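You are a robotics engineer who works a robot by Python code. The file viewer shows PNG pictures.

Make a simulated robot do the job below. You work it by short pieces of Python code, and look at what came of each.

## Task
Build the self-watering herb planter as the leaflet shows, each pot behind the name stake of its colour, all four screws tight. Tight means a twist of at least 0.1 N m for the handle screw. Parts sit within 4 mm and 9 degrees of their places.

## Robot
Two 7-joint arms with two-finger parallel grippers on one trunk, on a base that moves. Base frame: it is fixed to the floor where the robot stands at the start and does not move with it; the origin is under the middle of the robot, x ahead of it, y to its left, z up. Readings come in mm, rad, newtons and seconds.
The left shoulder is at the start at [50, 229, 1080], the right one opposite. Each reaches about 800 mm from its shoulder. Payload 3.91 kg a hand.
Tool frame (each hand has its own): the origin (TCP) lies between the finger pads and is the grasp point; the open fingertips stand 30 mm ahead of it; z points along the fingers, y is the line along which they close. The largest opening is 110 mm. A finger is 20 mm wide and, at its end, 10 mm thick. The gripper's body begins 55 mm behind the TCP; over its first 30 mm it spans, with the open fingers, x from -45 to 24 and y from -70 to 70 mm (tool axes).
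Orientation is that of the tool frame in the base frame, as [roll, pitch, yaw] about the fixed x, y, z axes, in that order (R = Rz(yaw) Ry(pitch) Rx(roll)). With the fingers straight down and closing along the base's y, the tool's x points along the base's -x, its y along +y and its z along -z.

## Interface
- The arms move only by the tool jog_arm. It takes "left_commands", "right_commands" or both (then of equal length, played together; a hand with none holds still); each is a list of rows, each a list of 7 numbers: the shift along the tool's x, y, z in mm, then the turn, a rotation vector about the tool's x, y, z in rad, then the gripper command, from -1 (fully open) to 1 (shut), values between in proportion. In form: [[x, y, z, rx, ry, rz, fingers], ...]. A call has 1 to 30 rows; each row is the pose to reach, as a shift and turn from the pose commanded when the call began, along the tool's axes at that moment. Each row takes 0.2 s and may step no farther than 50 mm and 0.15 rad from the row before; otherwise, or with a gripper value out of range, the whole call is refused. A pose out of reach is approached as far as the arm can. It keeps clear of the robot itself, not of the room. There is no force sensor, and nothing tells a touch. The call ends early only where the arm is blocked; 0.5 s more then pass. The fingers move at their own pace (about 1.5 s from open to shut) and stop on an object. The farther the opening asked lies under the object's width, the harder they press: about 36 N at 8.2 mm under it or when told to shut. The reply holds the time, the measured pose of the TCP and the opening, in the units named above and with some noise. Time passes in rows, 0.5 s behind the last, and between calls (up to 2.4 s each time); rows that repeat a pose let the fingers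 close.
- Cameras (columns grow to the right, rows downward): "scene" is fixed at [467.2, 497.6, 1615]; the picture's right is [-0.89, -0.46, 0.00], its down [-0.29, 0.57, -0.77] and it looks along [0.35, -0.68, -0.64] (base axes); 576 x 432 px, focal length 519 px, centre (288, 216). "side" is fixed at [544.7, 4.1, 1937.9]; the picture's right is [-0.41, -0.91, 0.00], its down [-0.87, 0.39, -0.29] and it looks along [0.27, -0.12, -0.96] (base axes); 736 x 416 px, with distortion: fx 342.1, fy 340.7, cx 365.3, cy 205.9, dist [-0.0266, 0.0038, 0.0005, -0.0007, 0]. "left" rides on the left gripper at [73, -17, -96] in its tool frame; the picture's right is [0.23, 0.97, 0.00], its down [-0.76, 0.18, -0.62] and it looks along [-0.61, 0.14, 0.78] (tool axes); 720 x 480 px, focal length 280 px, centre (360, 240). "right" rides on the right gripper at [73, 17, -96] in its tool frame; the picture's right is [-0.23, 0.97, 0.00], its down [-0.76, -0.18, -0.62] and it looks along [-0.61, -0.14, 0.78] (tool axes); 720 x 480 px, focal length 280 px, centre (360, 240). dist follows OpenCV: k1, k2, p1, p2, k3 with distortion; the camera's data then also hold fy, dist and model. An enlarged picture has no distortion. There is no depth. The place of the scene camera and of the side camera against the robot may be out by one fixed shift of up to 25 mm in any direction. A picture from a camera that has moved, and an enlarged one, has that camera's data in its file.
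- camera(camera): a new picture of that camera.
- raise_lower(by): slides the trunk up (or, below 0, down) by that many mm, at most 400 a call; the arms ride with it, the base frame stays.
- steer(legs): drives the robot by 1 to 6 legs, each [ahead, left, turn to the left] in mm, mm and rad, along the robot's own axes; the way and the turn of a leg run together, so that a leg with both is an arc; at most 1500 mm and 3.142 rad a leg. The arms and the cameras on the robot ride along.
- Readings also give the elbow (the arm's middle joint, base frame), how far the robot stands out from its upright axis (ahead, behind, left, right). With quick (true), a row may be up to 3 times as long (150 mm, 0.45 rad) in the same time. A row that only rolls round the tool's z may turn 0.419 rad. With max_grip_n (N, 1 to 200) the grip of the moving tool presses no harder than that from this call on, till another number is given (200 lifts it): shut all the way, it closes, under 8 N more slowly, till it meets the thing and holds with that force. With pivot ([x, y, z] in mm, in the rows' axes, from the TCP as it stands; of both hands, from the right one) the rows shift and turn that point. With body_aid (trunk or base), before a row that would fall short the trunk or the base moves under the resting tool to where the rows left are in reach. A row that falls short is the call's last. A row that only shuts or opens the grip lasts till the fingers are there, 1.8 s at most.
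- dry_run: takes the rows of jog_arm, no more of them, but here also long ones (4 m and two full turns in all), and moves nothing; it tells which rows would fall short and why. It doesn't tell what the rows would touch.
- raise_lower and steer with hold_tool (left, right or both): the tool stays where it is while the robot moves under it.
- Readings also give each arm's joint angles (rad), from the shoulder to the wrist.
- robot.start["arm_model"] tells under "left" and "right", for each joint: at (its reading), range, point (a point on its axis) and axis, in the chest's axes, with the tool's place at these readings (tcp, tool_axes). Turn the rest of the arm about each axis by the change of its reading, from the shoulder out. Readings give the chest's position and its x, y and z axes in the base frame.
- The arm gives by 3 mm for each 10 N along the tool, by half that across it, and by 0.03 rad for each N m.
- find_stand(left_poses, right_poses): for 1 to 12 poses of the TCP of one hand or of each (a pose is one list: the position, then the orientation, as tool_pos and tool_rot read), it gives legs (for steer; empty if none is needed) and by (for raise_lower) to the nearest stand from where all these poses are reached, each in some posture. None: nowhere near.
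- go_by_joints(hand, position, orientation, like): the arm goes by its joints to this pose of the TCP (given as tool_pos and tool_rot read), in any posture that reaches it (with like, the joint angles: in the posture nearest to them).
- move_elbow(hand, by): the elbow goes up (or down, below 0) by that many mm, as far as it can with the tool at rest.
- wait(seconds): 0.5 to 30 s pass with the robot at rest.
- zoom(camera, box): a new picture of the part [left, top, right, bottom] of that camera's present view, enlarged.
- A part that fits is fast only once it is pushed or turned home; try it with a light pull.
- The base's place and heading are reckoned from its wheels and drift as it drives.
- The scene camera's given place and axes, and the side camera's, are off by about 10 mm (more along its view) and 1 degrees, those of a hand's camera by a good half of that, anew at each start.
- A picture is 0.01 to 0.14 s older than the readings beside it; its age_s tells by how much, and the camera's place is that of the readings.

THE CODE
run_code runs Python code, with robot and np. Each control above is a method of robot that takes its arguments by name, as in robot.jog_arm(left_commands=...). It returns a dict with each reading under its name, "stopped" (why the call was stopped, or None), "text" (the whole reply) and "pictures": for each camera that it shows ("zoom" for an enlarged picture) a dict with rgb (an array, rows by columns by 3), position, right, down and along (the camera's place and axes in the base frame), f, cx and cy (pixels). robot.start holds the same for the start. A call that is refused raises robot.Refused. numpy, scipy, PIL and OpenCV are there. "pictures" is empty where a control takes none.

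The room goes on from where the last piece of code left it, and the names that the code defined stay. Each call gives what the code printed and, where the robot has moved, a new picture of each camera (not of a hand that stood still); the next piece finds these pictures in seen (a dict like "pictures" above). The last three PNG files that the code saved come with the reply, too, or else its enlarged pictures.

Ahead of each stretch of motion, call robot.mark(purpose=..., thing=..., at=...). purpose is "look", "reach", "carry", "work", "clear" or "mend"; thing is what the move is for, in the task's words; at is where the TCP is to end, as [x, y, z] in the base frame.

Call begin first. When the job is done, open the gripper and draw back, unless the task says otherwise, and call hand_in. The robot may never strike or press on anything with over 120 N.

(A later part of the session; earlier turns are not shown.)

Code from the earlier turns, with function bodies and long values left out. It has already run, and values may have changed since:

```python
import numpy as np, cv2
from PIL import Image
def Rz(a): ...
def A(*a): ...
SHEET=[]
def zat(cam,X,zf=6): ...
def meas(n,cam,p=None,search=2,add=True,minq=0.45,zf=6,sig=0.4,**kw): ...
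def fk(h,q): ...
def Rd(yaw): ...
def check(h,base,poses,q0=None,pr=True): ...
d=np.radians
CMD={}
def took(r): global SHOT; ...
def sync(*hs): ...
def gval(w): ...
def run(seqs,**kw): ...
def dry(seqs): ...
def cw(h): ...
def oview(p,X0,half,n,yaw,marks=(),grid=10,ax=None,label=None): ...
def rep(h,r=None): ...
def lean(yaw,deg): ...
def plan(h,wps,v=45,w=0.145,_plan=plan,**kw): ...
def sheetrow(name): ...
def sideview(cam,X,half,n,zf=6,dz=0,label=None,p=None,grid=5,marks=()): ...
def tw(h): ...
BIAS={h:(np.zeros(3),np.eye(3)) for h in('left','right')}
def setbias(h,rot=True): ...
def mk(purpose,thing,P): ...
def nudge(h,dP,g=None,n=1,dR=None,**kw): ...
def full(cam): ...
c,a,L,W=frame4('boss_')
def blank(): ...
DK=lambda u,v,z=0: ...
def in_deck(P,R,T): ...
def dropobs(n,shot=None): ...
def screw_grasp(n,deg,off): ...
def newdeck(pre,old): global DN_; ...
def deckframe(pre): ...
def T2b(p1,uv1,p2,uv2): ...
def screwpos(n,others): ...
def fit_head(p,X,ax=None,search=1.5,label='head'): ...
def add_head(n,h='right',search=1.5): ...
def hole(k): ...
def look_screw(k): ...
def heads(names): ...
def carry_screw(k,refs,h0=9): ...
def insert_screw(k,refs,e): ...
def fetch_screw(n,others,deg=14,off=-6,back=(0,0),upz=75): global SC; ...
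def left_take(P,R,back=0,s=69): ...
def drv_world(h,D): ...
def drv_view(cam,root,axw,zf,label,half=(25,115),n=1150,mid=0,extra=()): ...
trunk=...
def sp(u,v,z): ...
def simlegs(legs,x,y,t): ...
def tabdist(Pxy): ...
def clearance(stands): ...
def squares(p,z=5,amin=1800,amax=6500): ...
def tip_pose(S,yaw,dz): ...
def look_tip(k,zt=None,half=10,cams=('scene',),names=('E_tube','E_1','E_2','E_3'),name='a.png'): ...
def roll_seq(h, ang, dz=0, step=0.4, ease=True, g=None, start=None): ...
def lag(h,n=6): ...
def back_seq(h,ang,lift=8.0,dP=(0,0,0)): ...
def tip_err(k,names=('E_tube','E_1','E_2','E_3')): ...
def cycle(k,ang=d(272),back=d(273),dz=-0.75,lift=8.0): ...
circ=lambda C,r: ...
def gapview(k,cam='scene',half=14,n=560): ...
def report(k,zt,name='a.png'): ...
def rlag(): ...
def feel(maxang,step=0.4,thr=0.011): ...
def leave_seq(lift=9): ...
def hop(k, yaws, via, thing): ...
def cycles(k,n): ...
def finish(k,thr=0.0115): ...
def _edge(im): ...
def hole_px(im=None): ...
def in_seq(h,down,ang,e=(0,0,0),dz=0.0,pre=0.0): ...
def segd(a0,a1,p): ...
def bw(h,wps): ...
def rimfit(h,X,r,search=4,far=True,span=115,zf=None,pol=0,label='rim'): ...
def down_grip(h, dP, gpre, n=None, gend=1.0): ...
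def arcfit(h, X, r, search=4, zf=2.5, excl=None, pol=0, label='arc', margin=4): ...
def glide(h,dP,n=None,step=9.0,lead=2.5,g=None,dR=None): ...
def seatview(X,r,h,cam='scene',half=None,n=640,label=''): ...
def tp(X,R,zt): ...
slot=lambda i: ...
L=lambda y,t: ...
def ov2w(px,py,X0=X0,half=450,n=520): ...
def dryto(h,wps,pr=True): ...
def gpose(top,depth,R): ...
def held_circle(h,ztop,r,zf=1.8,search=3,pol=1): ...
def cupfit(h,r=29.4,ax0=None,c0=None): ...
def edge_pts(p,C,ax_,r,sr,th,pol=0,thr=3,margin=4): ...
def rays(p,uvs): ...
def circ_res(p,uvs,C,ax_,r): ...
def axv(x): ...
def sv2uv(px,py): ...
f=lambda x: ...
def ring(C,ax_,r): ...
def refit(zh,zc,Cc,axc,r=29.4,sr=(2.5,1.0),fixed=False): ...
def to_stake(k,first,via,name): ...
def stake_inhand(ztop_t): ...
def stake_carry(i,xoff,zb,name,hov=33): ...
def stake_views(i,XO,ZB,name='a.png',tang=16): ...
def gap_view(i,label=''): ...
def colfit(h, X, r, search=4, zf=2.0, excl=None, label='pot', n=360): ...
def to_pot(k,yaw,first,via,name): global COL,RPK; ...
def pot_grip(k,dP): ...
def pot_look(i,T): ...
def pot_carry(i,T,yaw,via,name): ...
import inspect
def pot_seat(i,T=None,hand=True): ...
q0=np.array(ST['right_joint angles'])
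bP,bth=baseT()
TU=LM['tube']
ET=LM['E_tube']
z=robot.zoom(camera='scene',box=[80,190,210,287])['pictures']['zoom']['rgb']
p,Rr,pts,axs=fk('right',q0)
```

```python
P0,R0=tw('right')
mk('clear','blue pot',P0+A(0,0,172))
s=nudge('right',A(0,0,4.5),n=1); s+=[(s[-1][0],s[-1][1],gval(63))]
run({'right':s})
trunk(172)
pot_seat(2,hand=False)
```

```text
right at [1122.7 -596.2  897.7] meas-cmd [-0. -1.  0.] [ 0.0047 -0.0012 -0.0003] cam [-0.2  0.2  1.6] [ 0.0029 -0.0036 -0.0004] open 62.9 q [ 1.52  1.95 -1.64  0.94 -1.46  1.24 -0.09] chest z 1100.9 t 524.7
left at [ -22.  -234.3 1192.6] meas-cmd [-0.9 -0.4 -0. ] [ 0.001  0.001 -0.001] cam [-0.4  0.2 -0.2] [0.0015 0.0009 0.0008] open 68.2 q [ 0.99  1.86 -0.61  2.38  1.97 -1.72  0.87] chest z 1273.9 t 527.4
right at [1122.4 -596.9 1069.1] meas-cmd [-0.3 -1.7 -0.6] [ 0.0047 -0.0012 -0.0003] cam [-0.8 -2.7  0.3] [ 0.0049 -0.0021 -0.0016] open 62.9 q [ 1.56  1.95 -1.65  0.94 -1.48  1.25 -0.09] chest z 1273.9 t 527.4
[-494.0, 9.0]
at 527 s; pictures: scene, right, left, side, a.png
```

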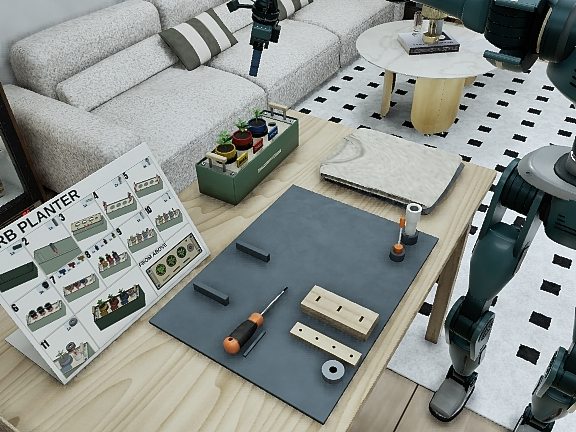

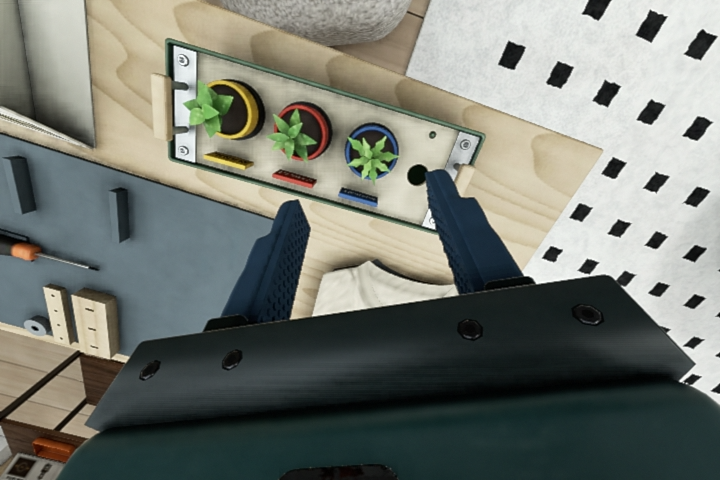

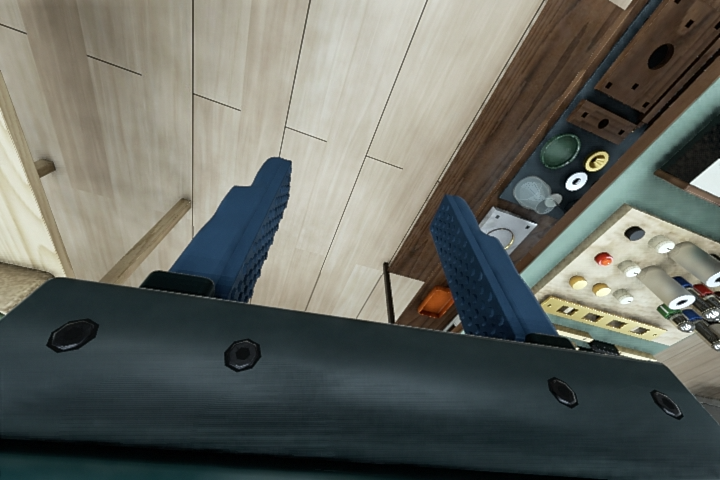

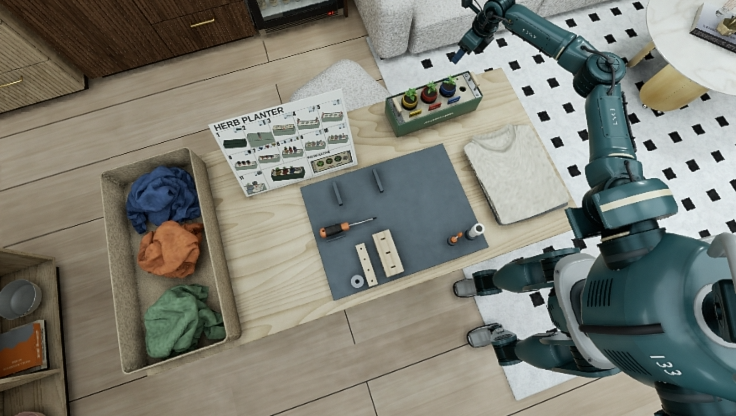

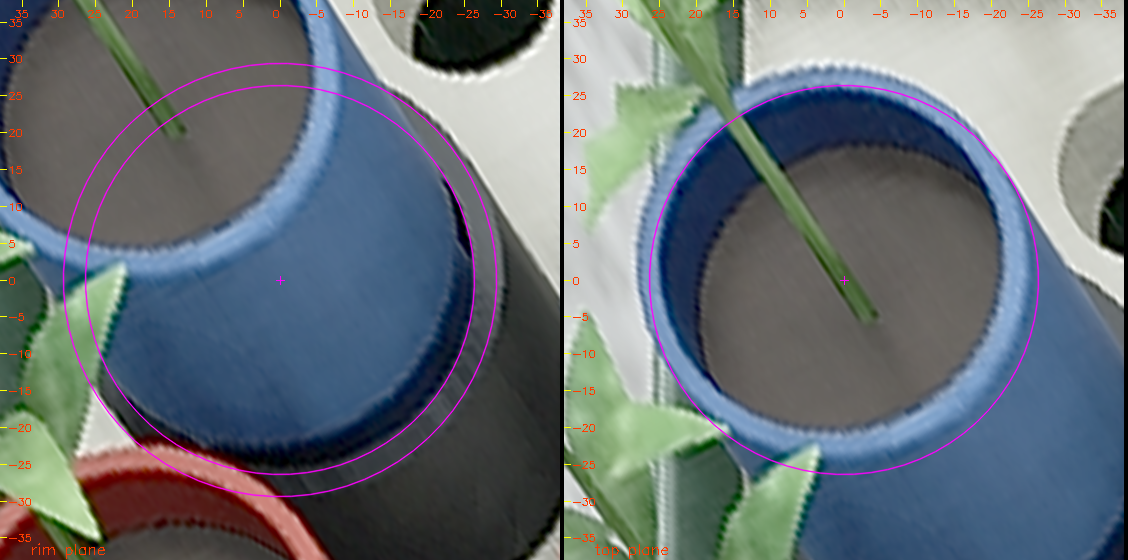

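```python
RT=lean(248,-7); Pg=gpose(TU,26,RT)
BIAS['right']=(A(-0.7,-1,0.2),np.eye(3))
wps=[(A(860,-510,990),lean(230,3),gval(56)),(A(690,-450,940),RT),(Pg+A(0,0,39),RT)]
s=plan('right',bw('right',wps),vend=(25,10),blend=40)
if dry({'right':s}):
    mk('reach','gauge tube',Pg); run({'right':s})
    full('right'); P_,R_=tw('right')
    C,n_=arcfit('right',TU,16.7,search=3,zf=2.5,pol=-1); SHEET.pop()
    z=zat('right',TU,2.5); oview(z,C,26,600,0,grid=5,marks=[C,circ(C,16.7),circ(C,12.5),circ(C,10.2)],label='tube')
    dP=gpose(C,26,R_)-P_; print(np.round(C-TU,2),n_,'move',np.round(dP,2)); sheetrow('a.png')
```

```text
dry: every row is in reach
right at [ 622.5 -428.   912.4] meas-cmd [-0.7 -0.3  0.9] [-0.0015 -0.0042 -0.0015] cam [-1.8 -1.2  1.8] [-0.0033 -0.0041 -0.0038] open 56.0 q [ 1.27  1.48 -2.11  2.44 -2.16  1.13  1.27] chest z 1273.5 t 531.2
[ 0.04 -0.79  0.  ] 62 move [  0.99  -0.45 -40.56]
at 531 s; pictures: scene, right, side, a.png
```

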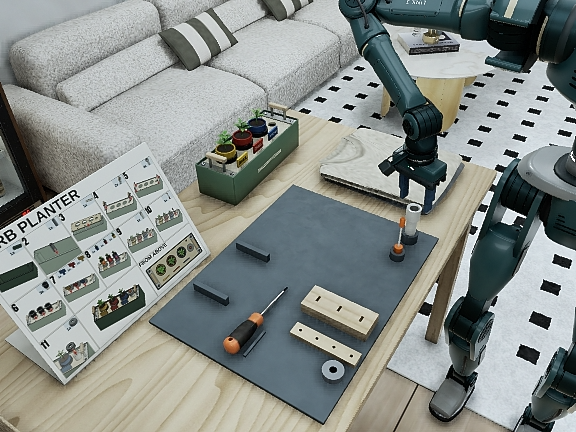

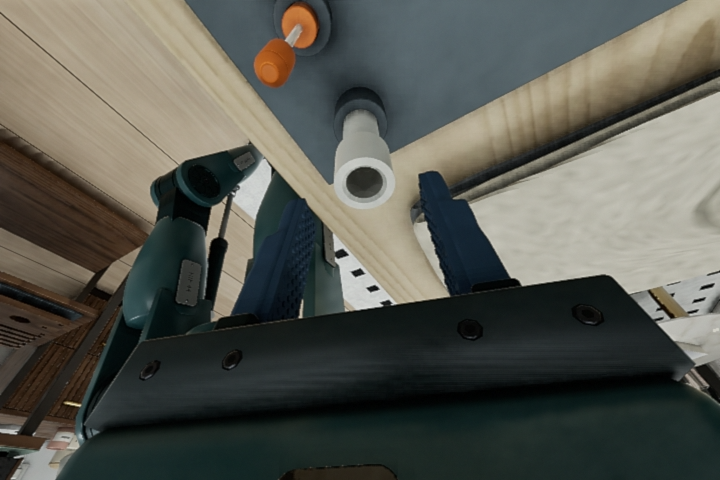

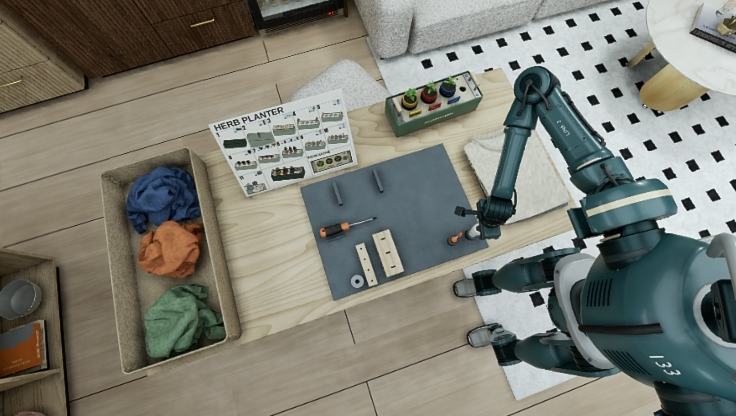

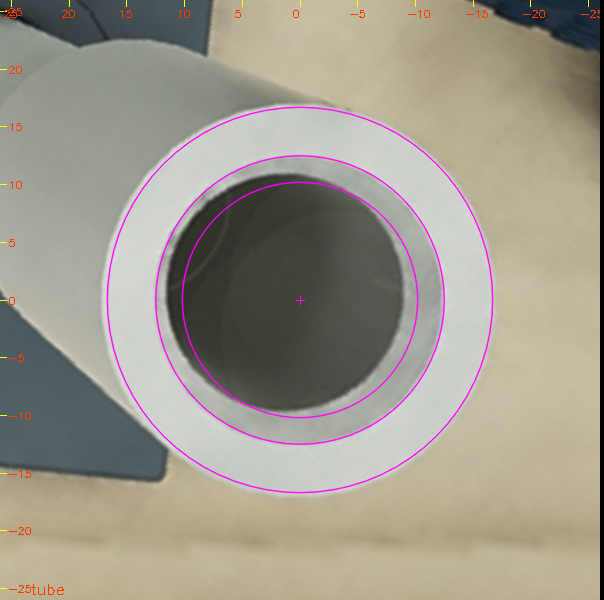

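```python
TUc=C.copy()
run({'right':down_grip('right',dP,45)})
full('right'); P_,R_=tw('right'); F=P_+30*R_[:,2]; ya=np.arctan2(R_[1,1],R_[0,1])
C,n_=arcfit('right',A(TUc[0],TUc[1],TU[2]),16.9,search=3,zf=2.0,pol=-1,excl=lambda t:abs(np.cos(t-ya))>0.9); SHEET.pop()
z=zat('right',C,2.0); oview(z,C,26,600,0,grid=5,marks=[C,circ(C,16.9),circ(C,12.5)],label='tube')
TT=dict(top=R_.T@(C-P_),up=R_.T@A(0,0,1.)); print(TT,n_,np.round(C-TUc,2))
sideview('scene',TU-A(0,0,45),(65,30),600,label='scene',marks=[np.array([TUc,TUc-A(0,0,100)])])
sideview('side',TU-A(0,0,45),(65,30),600,label='side',marks=[np.array([TUc,TUc-A(0,0,100)])])
sheetrow('a.png')
```

```text
right at [ 622.2 -428.7  871.7] meas-cmd [-2.  -0.5  0.8] [-0.0015 -0.0042 -0.0015] cam [-2.6 -0.1  0.1] [-0.002  -0.0029 -0.0023] open 33.0 q [ 1.18  1.38 -2.14  2.33 -2.25  1.03  1.33] chest z 1273.5 t 533.3
{'top': array([-3.9435,  0.0692,  2.595 ]), 'up': array([-0.1226,  0.0035, -0.9925])} 68 [-1.15  0.63  0.  ]
at 533 s; pictures: scene, right, side, a.png
```

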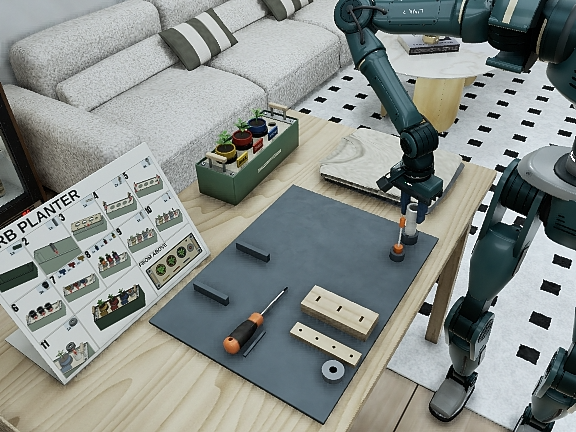

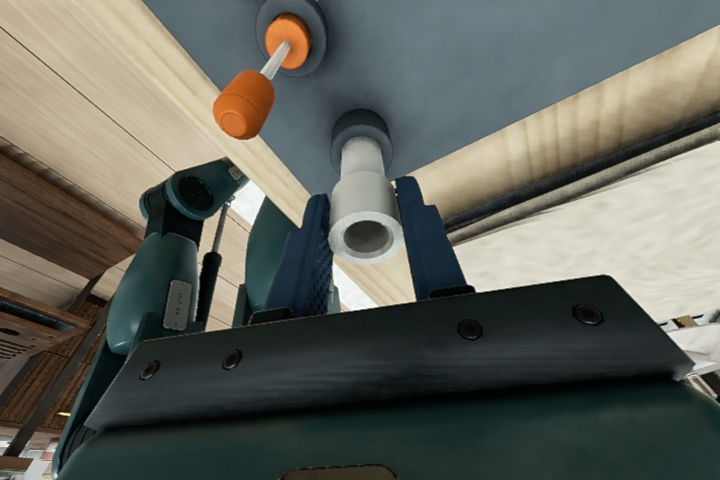

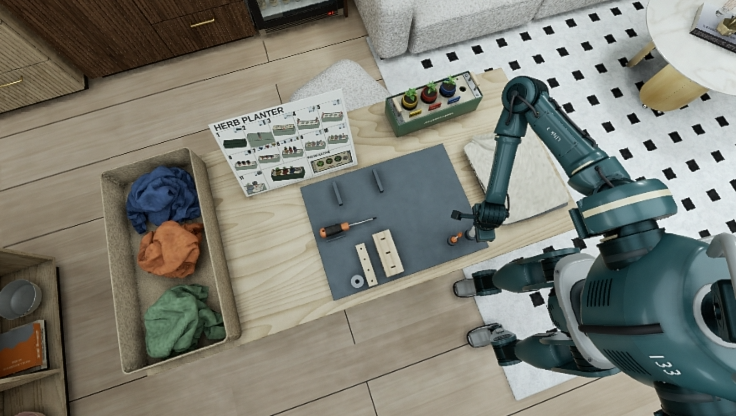

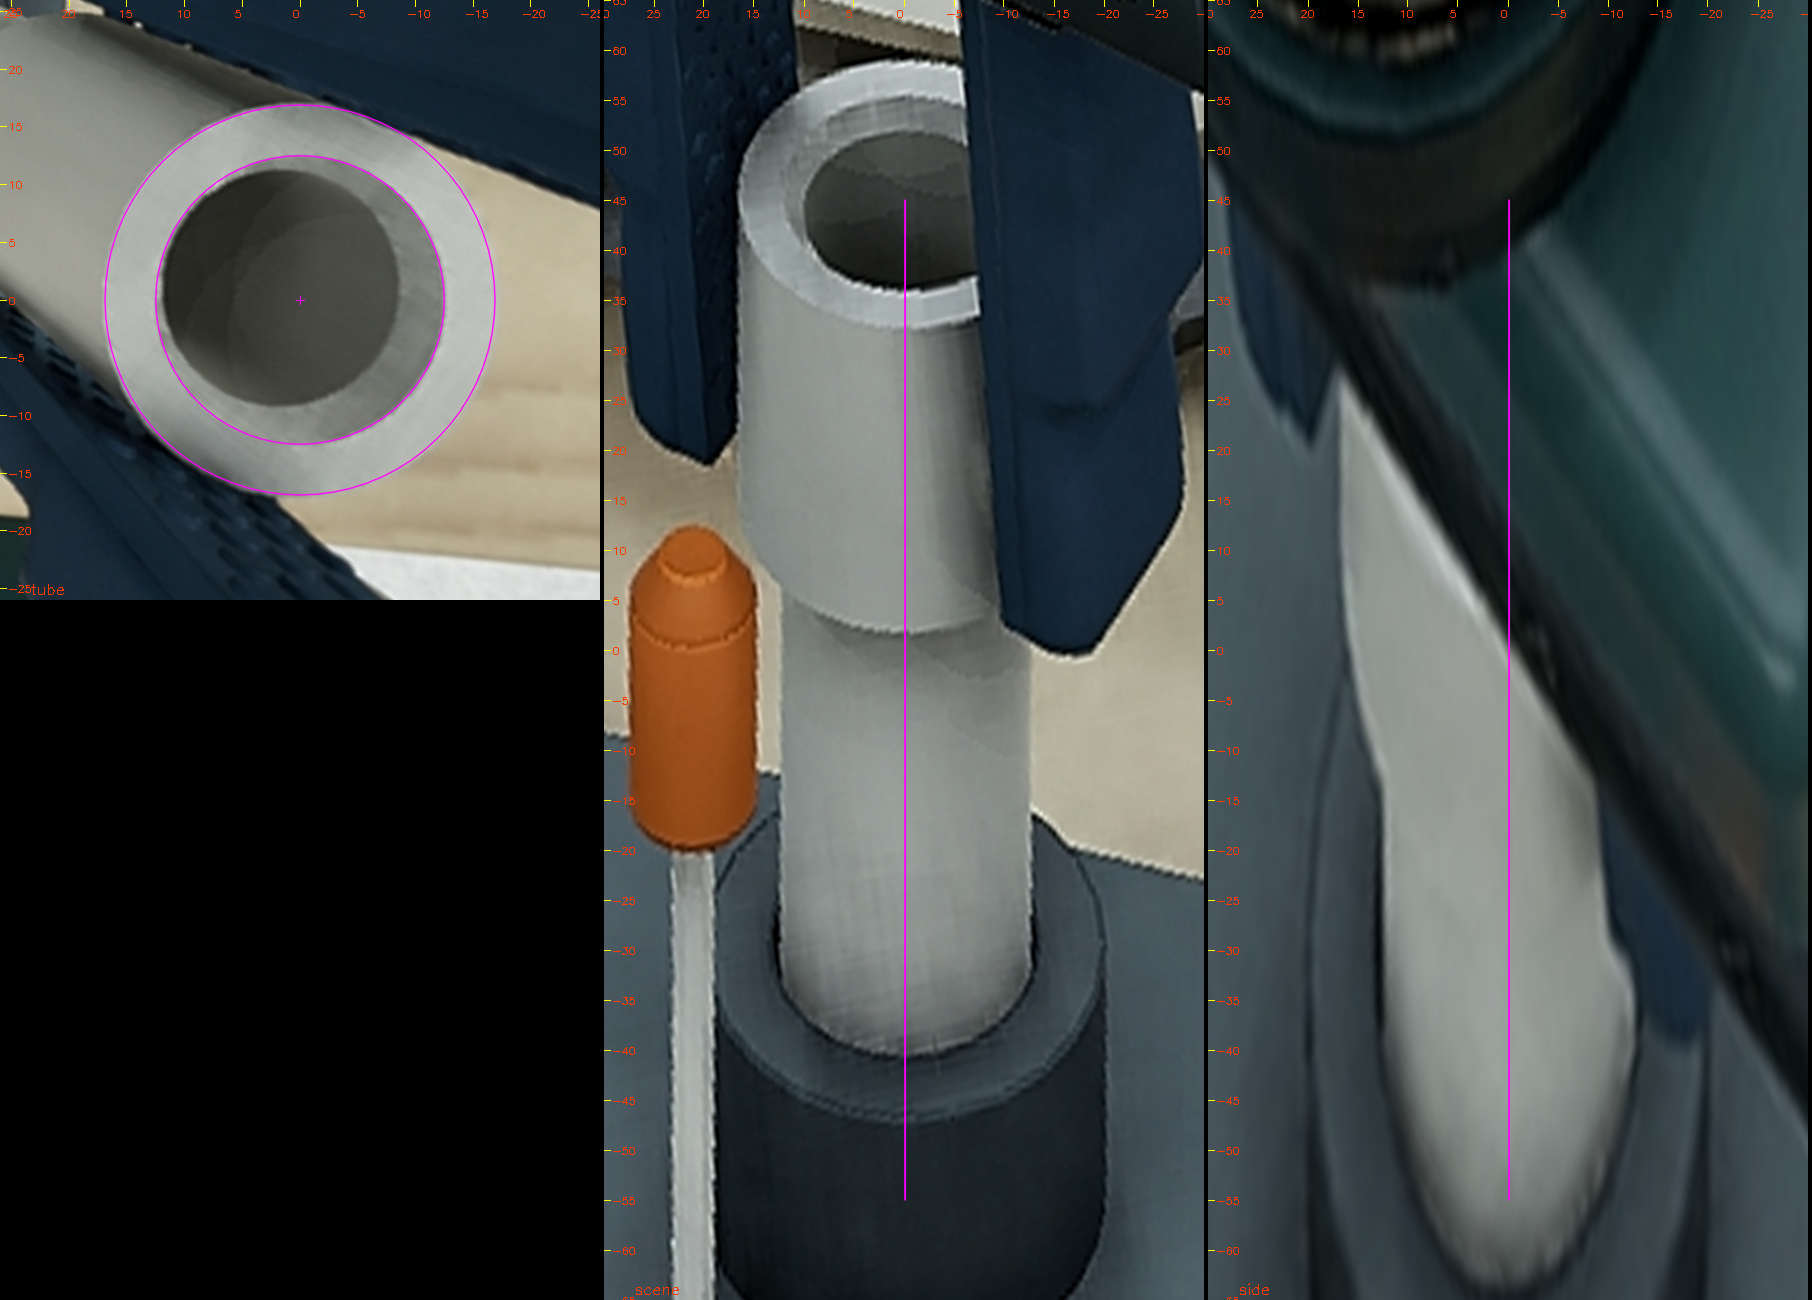

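```python
RPL=Rz(d(32))@R_; attube=lambda bot,R=None: bot+A(0,0,100)-(RPL if R is None else R)@TT['top']
Pc,Rc=cw('right'); V=Rz(a)[:,1]; U=Rz(a)[:,0]
BIAS['right']=(A(-1.5,-1,0.8),R_@Rc.T)
wps=[(Pc+A(0,0,18),Rc),(Pc+A(0,0,40),Rc)]+bw('right',[(A(700,-462,945),Rz(d(6))@R_),(attube(ET-85*V+A(0,0,30)),RPL)])
s=plan('right',wps,vend=(10,20),blend=12)
print(len(s),[np.round(x[0]-CMD['right'][0],1).tolist() for x in s[:7]])
if dry({'right':s}):
    mk('carry','gauge tube',attube(ET-A(0,0,70))); run({'right':s})
    full('right')
    B=ET-85*V+A(0,0,30)
    sideview('scene',B+A(0,0,50),(70,30),600,label='scene',marks=[np.array([B,B+A(0,0,100)])])
    sideview('side',B+A(0,0,50),(70,30),600,label='side',marks=[np.array([B,B+A(0,0,100)])]); sheetrow('a.png')
```

```text
14 [[-0.0, 0.0, 14.7], [5.1, -2.2, 41.7], [39.9, -17.2, 57.2], [76.2, -33.2, 72.2], [113.0, -53.5, 77.3], [149.9, -74.1, 81.5], [186.7, -94.7, 85.6]]
dry: every row is in reach
right at [1029.3 -642.5  981.3] meas-cmd [-0.5 -0.7  0.4] [ 0.0001  0.0026 -0.0058] cam [-1.1  0.1 -0.4] [ 0.0005  0.0043 -0.0025] open 33.0 q [ 1.39  2.05 -1.91  1.24 -1.43  1.18 -1.21] chest z 1275.6 t 536.6
at 537 s; pictures: scene, right, side, a.png
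```

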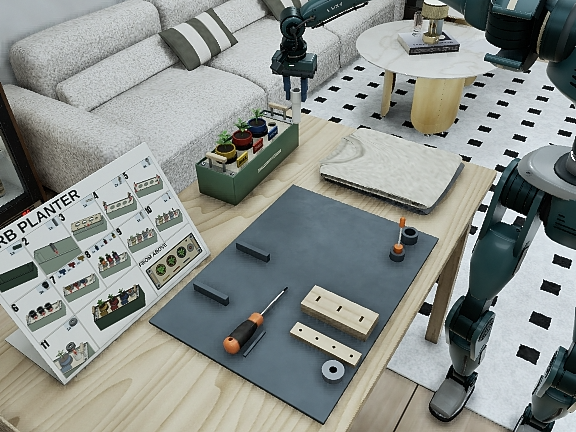

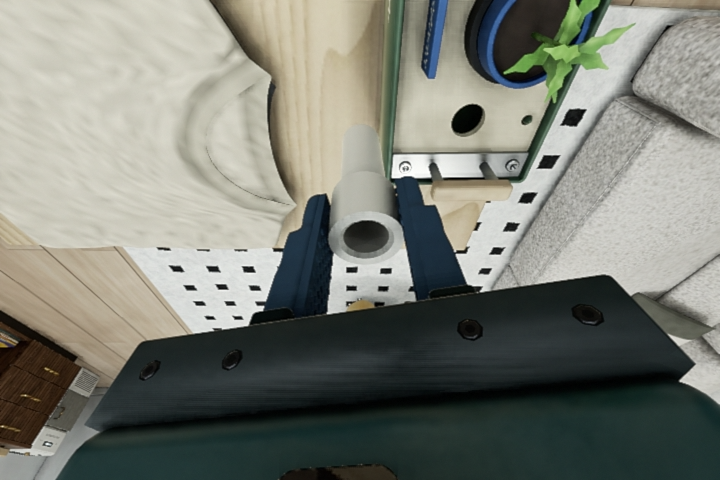

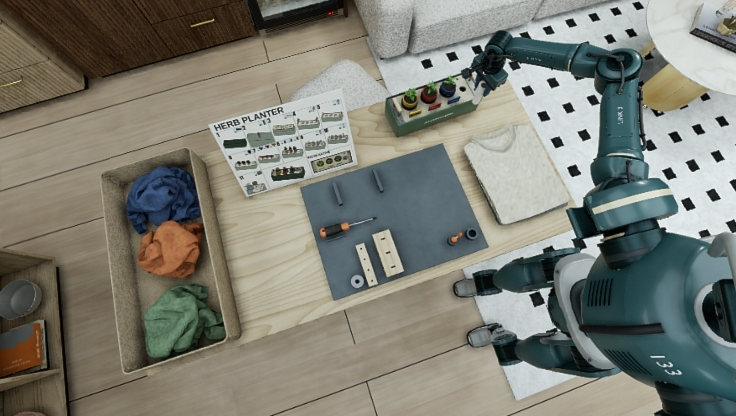

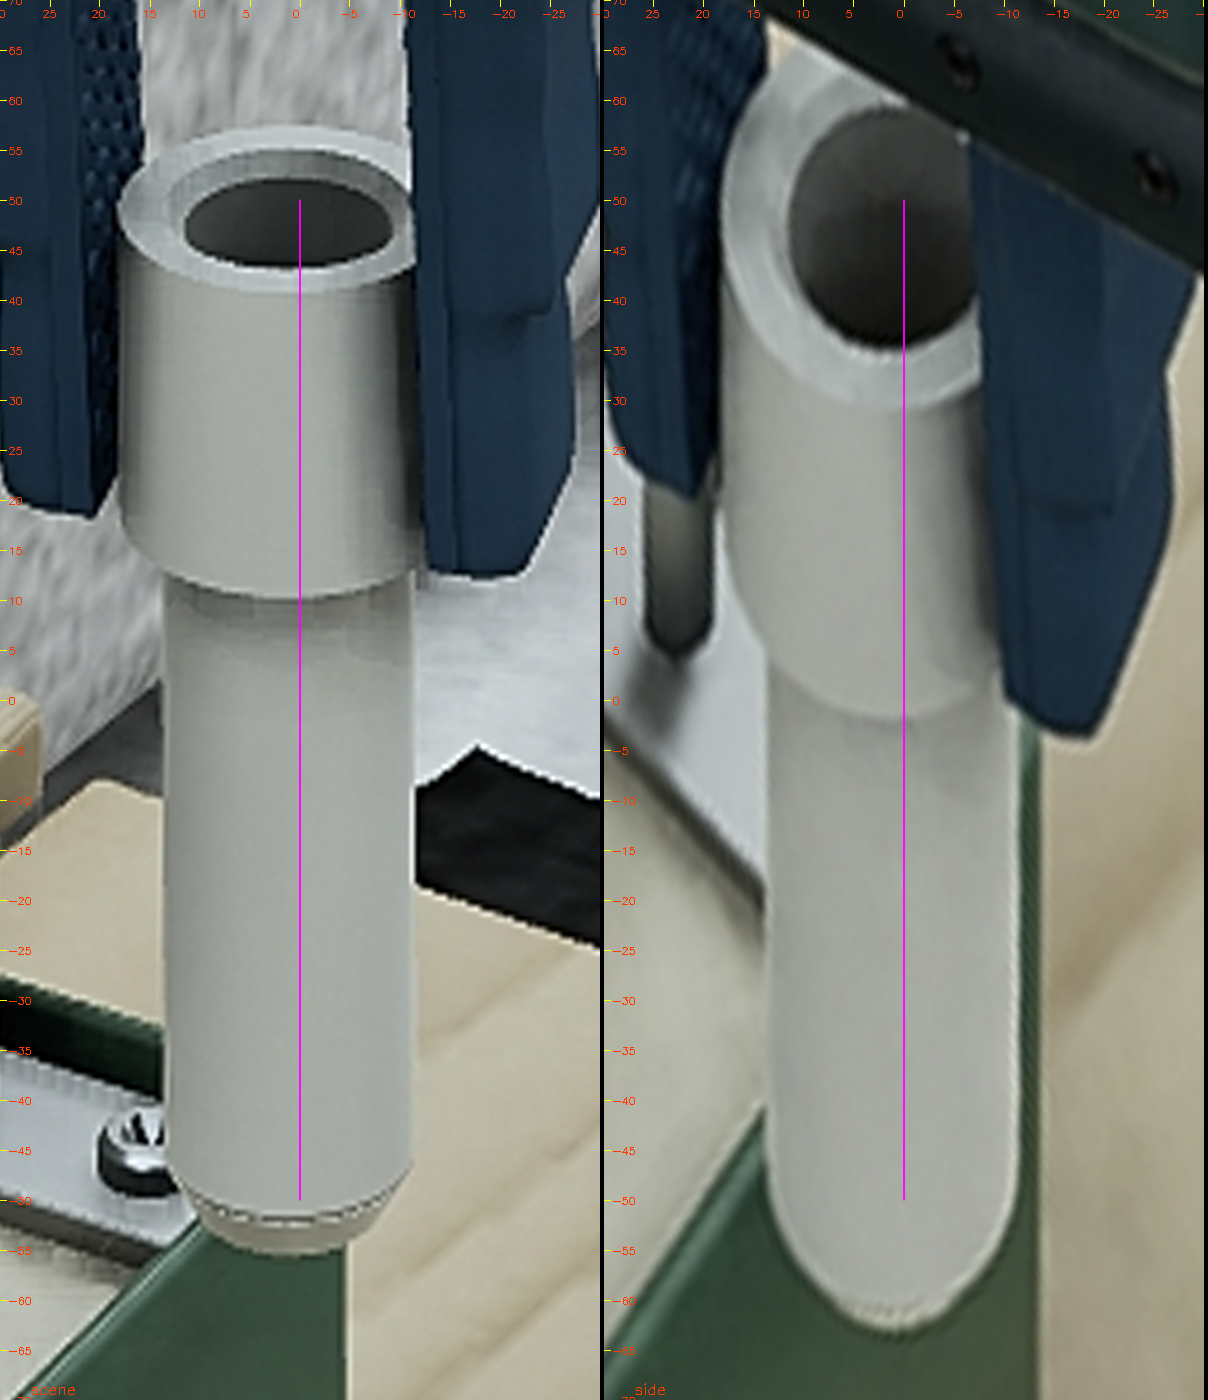

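```python
r=robot.raise_lower(by=-150.0,hold_tool='right'); took(r); print(r['text'][:200]); sync()
rep('right')
full('right'); P_,R_=tw('right'); setbias('right')
bot=P_+R_@(TT['top']-100*TT['up']); print('bottom',np.round(bot-ET,2),'up',np.round(R_@TT['up'],4))
s=plan('right',bw('right',[(attube(ET-12*V+A(0,0,24)),RPL),(attube(ET+A(0,0,12)),RPL),(attube(ET+A(0,0,4)),RPL)]),v=28,vend=(12,5),blend=10)
print(len(s),[np.round(x[0]-s[-1][0],1).tolist() for x in s])
dry({'right':s}); blank()
```

```text
clock: 539.5
left_tool_pos: [-53.6, -217.5, 1043.7]
left_tool_rot: [3.142, 0.0, -1.554]
left_opening: 68.2
left_joint angles: [0.986, 1.855, -0.607, 2.384, 1.969, -1.723, 0.869]
left_elbow: [-264.9, -
right at [1030.3 -643.4  980.5] meas-cmd [0. 0. 0.] [0. 0. 0.] cam [-0.1  1.4  1.1] [0.0014 0.001  0.0007] open 33.0 q [ 1.21  2.17 -1.4   1.3  -1.46  1.54 -1.24] chest z 1123.6 t 539.5
bias [-0.13  1.41  1.1 ] [0.0014 0.001  0.0007]
bottom [-83.58   5.5   29.89] up [ 0.0044 -0.0038  1.    ]
7 [[-69.1, 4.7, 24.7], [-44.5, 3.0, 22.7], [-19.2, 1.2, 20.6], [-5.0, 0.3, 13.0], [-1.3, 0.1, 8.9], [-0.0, 0.0, 4.6], [0.0, 0.0, 0.0]]
dry: every row is in reach
at 540 s; pictures: scene, left, side, z.png
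```

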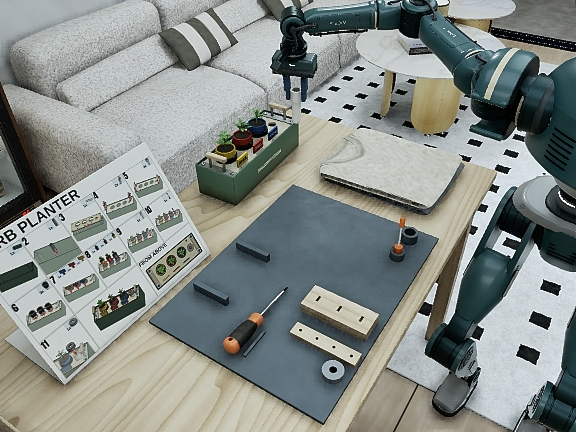

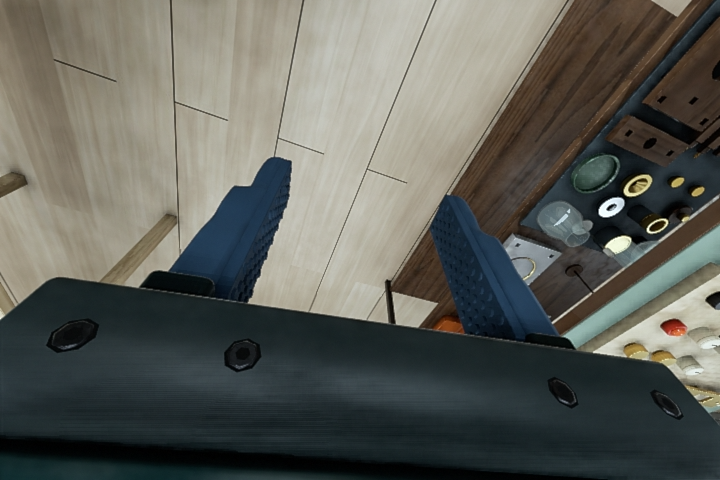

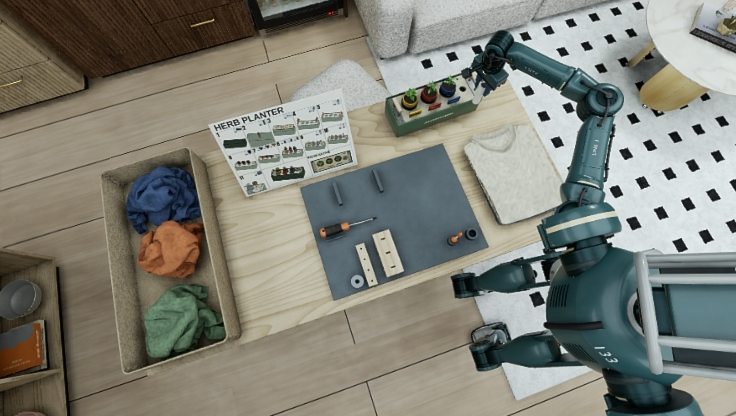

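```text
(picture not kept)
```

```python
SHEET.clear(); full('right'); P_,R_=tw('right')
f=meas('E_tube','right',search=2.5,add=False,zf=4,fixr=True); print('hole',np.round(f['c']-ET,2),f['q'],f['r']); SHEET.clear()
z=zat('right',ET,4); oview(z,ET,20,500,0,grid=5,marks=[ET,circ(ET,12.95)],label='hole')
top=P_+R_@TT['top']; up=R_@TT['up']
z=zat('right',top-97*up,4); B=top-97*up; oview(z,B,20,500,0,grid=5,marks=[B,circ(B,12.5)],label='tube end')
z=zat('right',top-30*up,2.5); B=top-30*up; oview(z,B,24,500,0,grid=5,marks=[B,circ(B,16.9)],label='collar foot')
sheetrow('a.png')
```

```text
hole [0.59 1.17 0.  ] 0.9861111111111112 12.95
at 540 s; pictures: a.png
```

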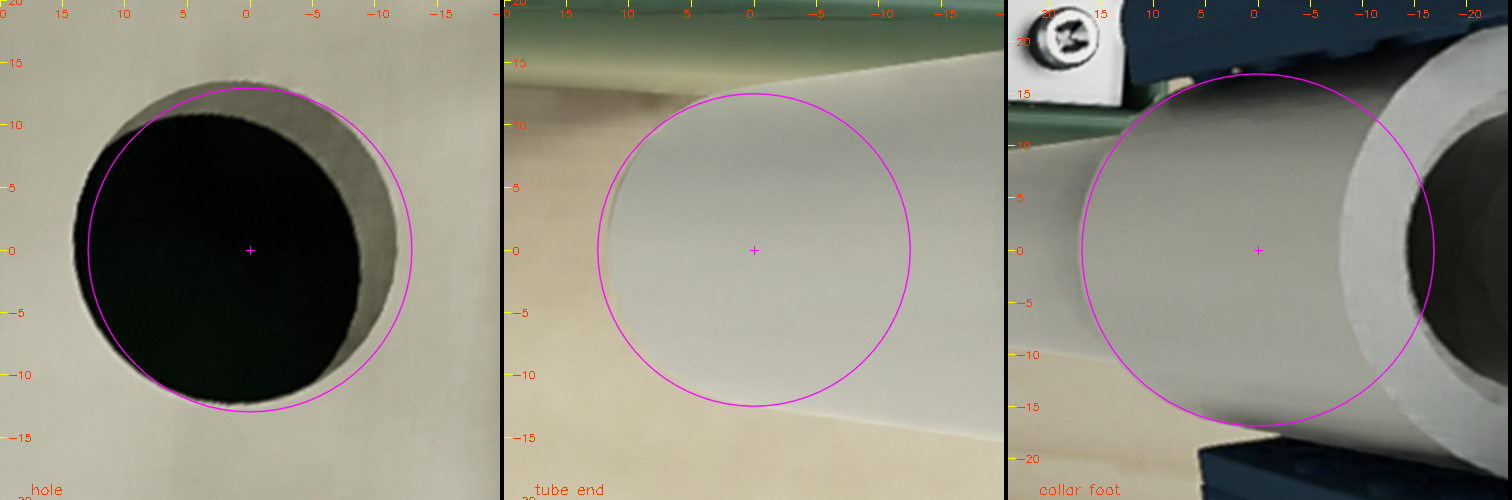

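```python
ETc=ET+A(0.6,1.5,0)
s=plan('right',bw('right',[(attube(ETc-12*V+A(0,0,24)),RPL),(attube(ETc+A(0,0,12)),RPL),(attube(ETc+A(0,0,4)),RPL)]),v=28,vend=(12,5),blend=10)
run({'right':s})
def tube_look():
    SHEET.clear(); full('right'); P_,R_=tw('right'); top=P_+R_@TT['top']; up=R_@TT['up']; bot=top-100*up
    at=bot+up*(ET[2]-bot[2])/up[2]
    print('bottom-hole',np.round(bot-ET,2),'axis at deck',np.round(at-ET,2),'up',np.round(up,4))
    z=zat('right',ET,4); acc=z['rgb'].astype(float)
    for k in range(2): acc+=zat('right',ET,4)['rgb']
    z['rgb']=(acc/3).astype(np.uint8)
    oview(z,ET,20,600,0,grid=2,marks=[ET,circ(ET,12.95),at],label='hand, deck plane')
    sideview('scene',ET+A(0,0,8),(22,22),600,label='scene',grid=2,marks=[np.array([ET,ET+A(0,0,30)])])
    sideview('side',ET+A(0,0,8),(22,22),600,label='side',grid=2,marks=[np.array([ET,ET+A(0,0,30)])])
    sheetrow('a.png'); return at-ET
off=tube_look()
```

```text
right at [1115.9 -646.4  955.7] meas-cmd [1.9 0.7 1.1] [ 0.0009 -0.0022 -0.0009] cam [0.8 1.8 1.5] [ 0.0038 -0.0016 -0.0012] open 33.0 q [ 1.14  1.82 -1.37  0.63 -1.46  1.52 -1.55] chest z 1123.5 t 541.2
bottom-hole [1.74 2.11 4.4 ] axis at deck [1.75 2.12 0.  ] up [-0.0026 -0.0025  1.    ]
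at 541 s; pictures: scene, right, side, a.png
```

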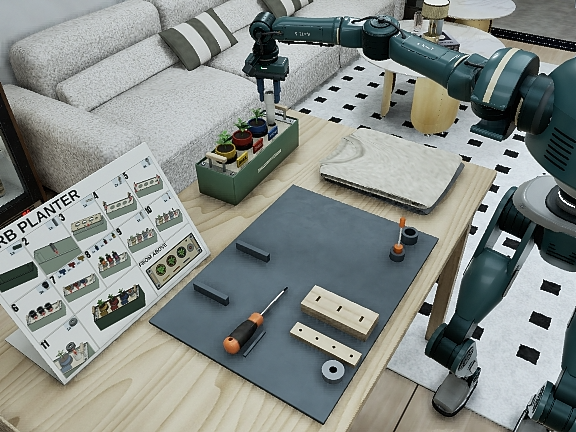

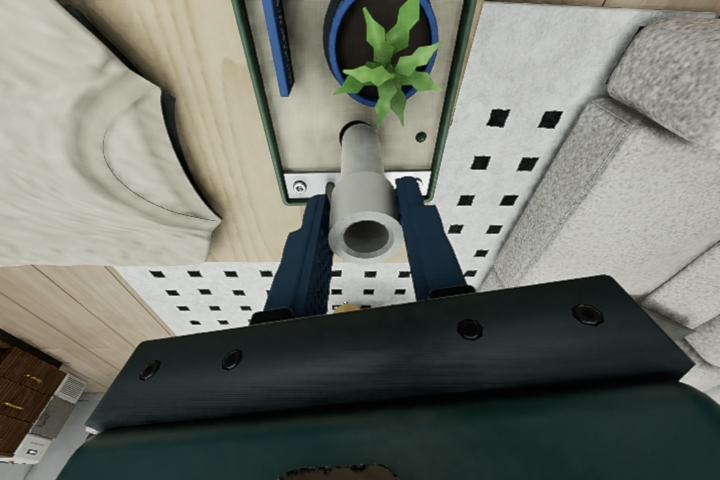

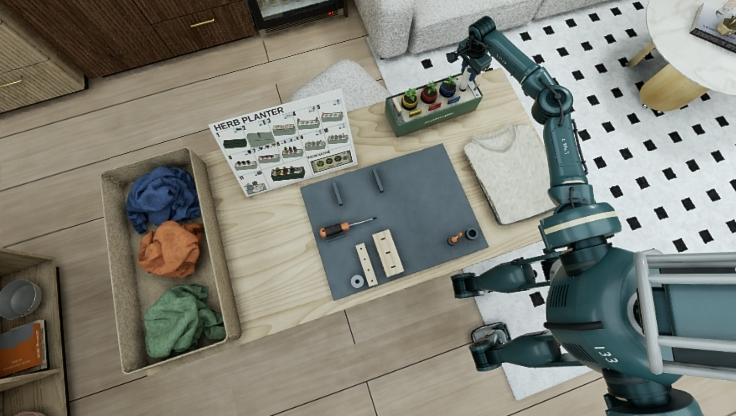

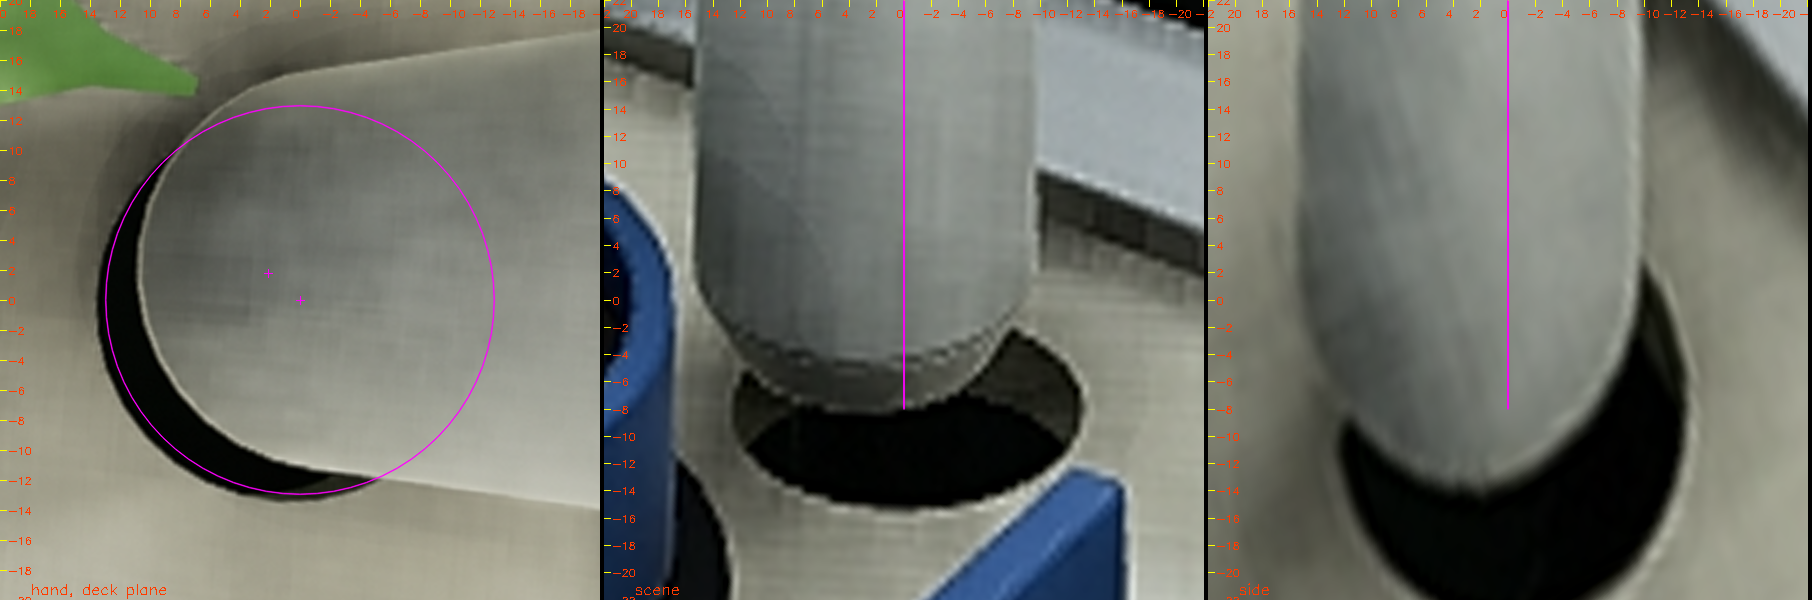

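```python
run({'right':glide('right',A(-2.2,-2.0,-5.0),n=3,lead=2)})
off=tube_look()
```

```text
right at [1113.1 -647.2  949.2] meas-cmd [ 1.3  1.9 -0.4] [ 0.0042 -0.0036 -0.0006] cam [ 0.4  1.7 -0.6] [ 0.0058 -0.0022 -0.0024] open 33.0 q [ 1.15  1.84 -1.41  0.67 -1.43  1.5  -1.53] chest z 1123.5 t 542.1
bottom-hole [-0.72  0.26 -2.67] axis at deck [-0.73  0.25  0.  ] up [-0.0032 -0.0044  1.    ]
at 542 s; pictures: scene, right, side, a.png
```

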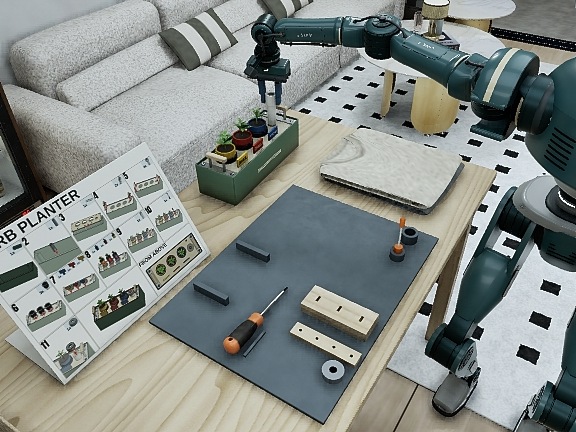

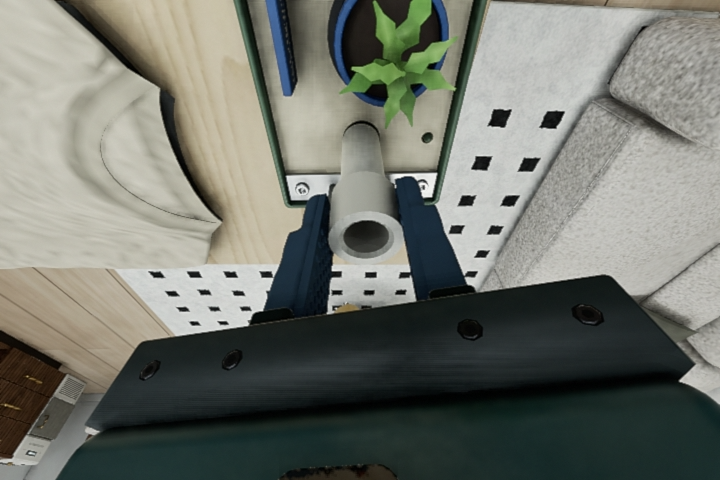

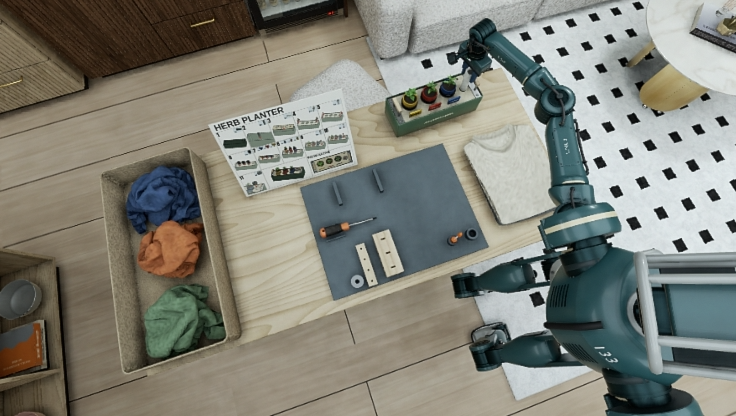

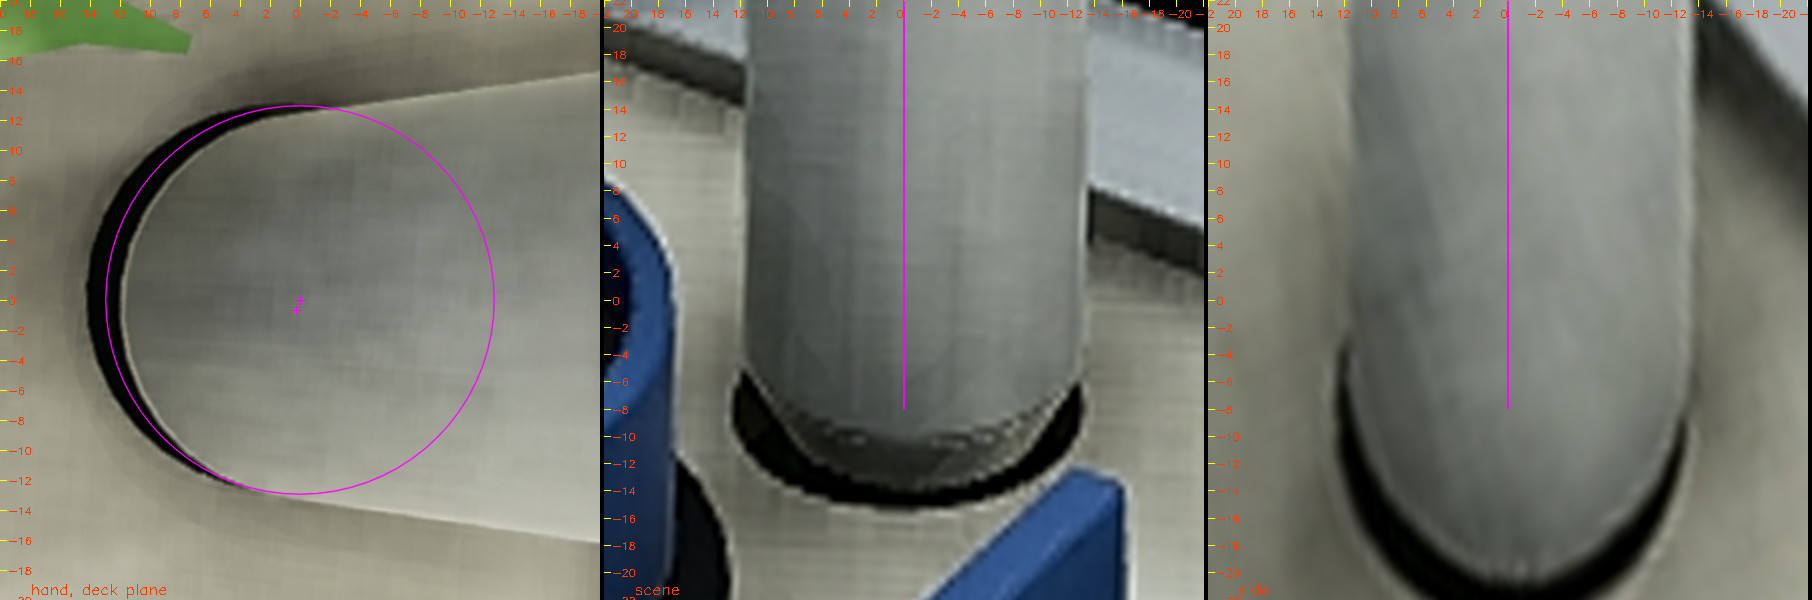

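```python
P0,R0=tw('right')
run({'right':glide('right',A(0.7,0.2,-24.0),n=5,lead=3)})
off=tube_look(); P_,R_=tw('right'); Pc,Rc=cw('right'); print('lag',np.round(P_-Pc,2),'moved',np.round(P_-P0,2))
```

```text
right at [1112.4 -648.2  926.1] meas-cmd [-0.1  0.7  0.5] [ 0.0019 -0.002  -0.0009] cam [-2.4  0.2  0. ] [ 0.0046 -0.0022 -0.0031] open 33.0 q [ 1.18  1.83 -1.53  0.67 -1.37  1.44 -1.53] chest z 1123.5 t 543.4
bottom-hole [ -2.9   -1.17 -26.07] axis at deck [-2.98 -1.25  0.  ] up [-0.0032 -0.0032  1.    ]
lag [-2.43  0.21  0.04] moved [ -2.16  -1.31 -23.4 ]
at 543 s; pictures: scene, right, side, a.png
```

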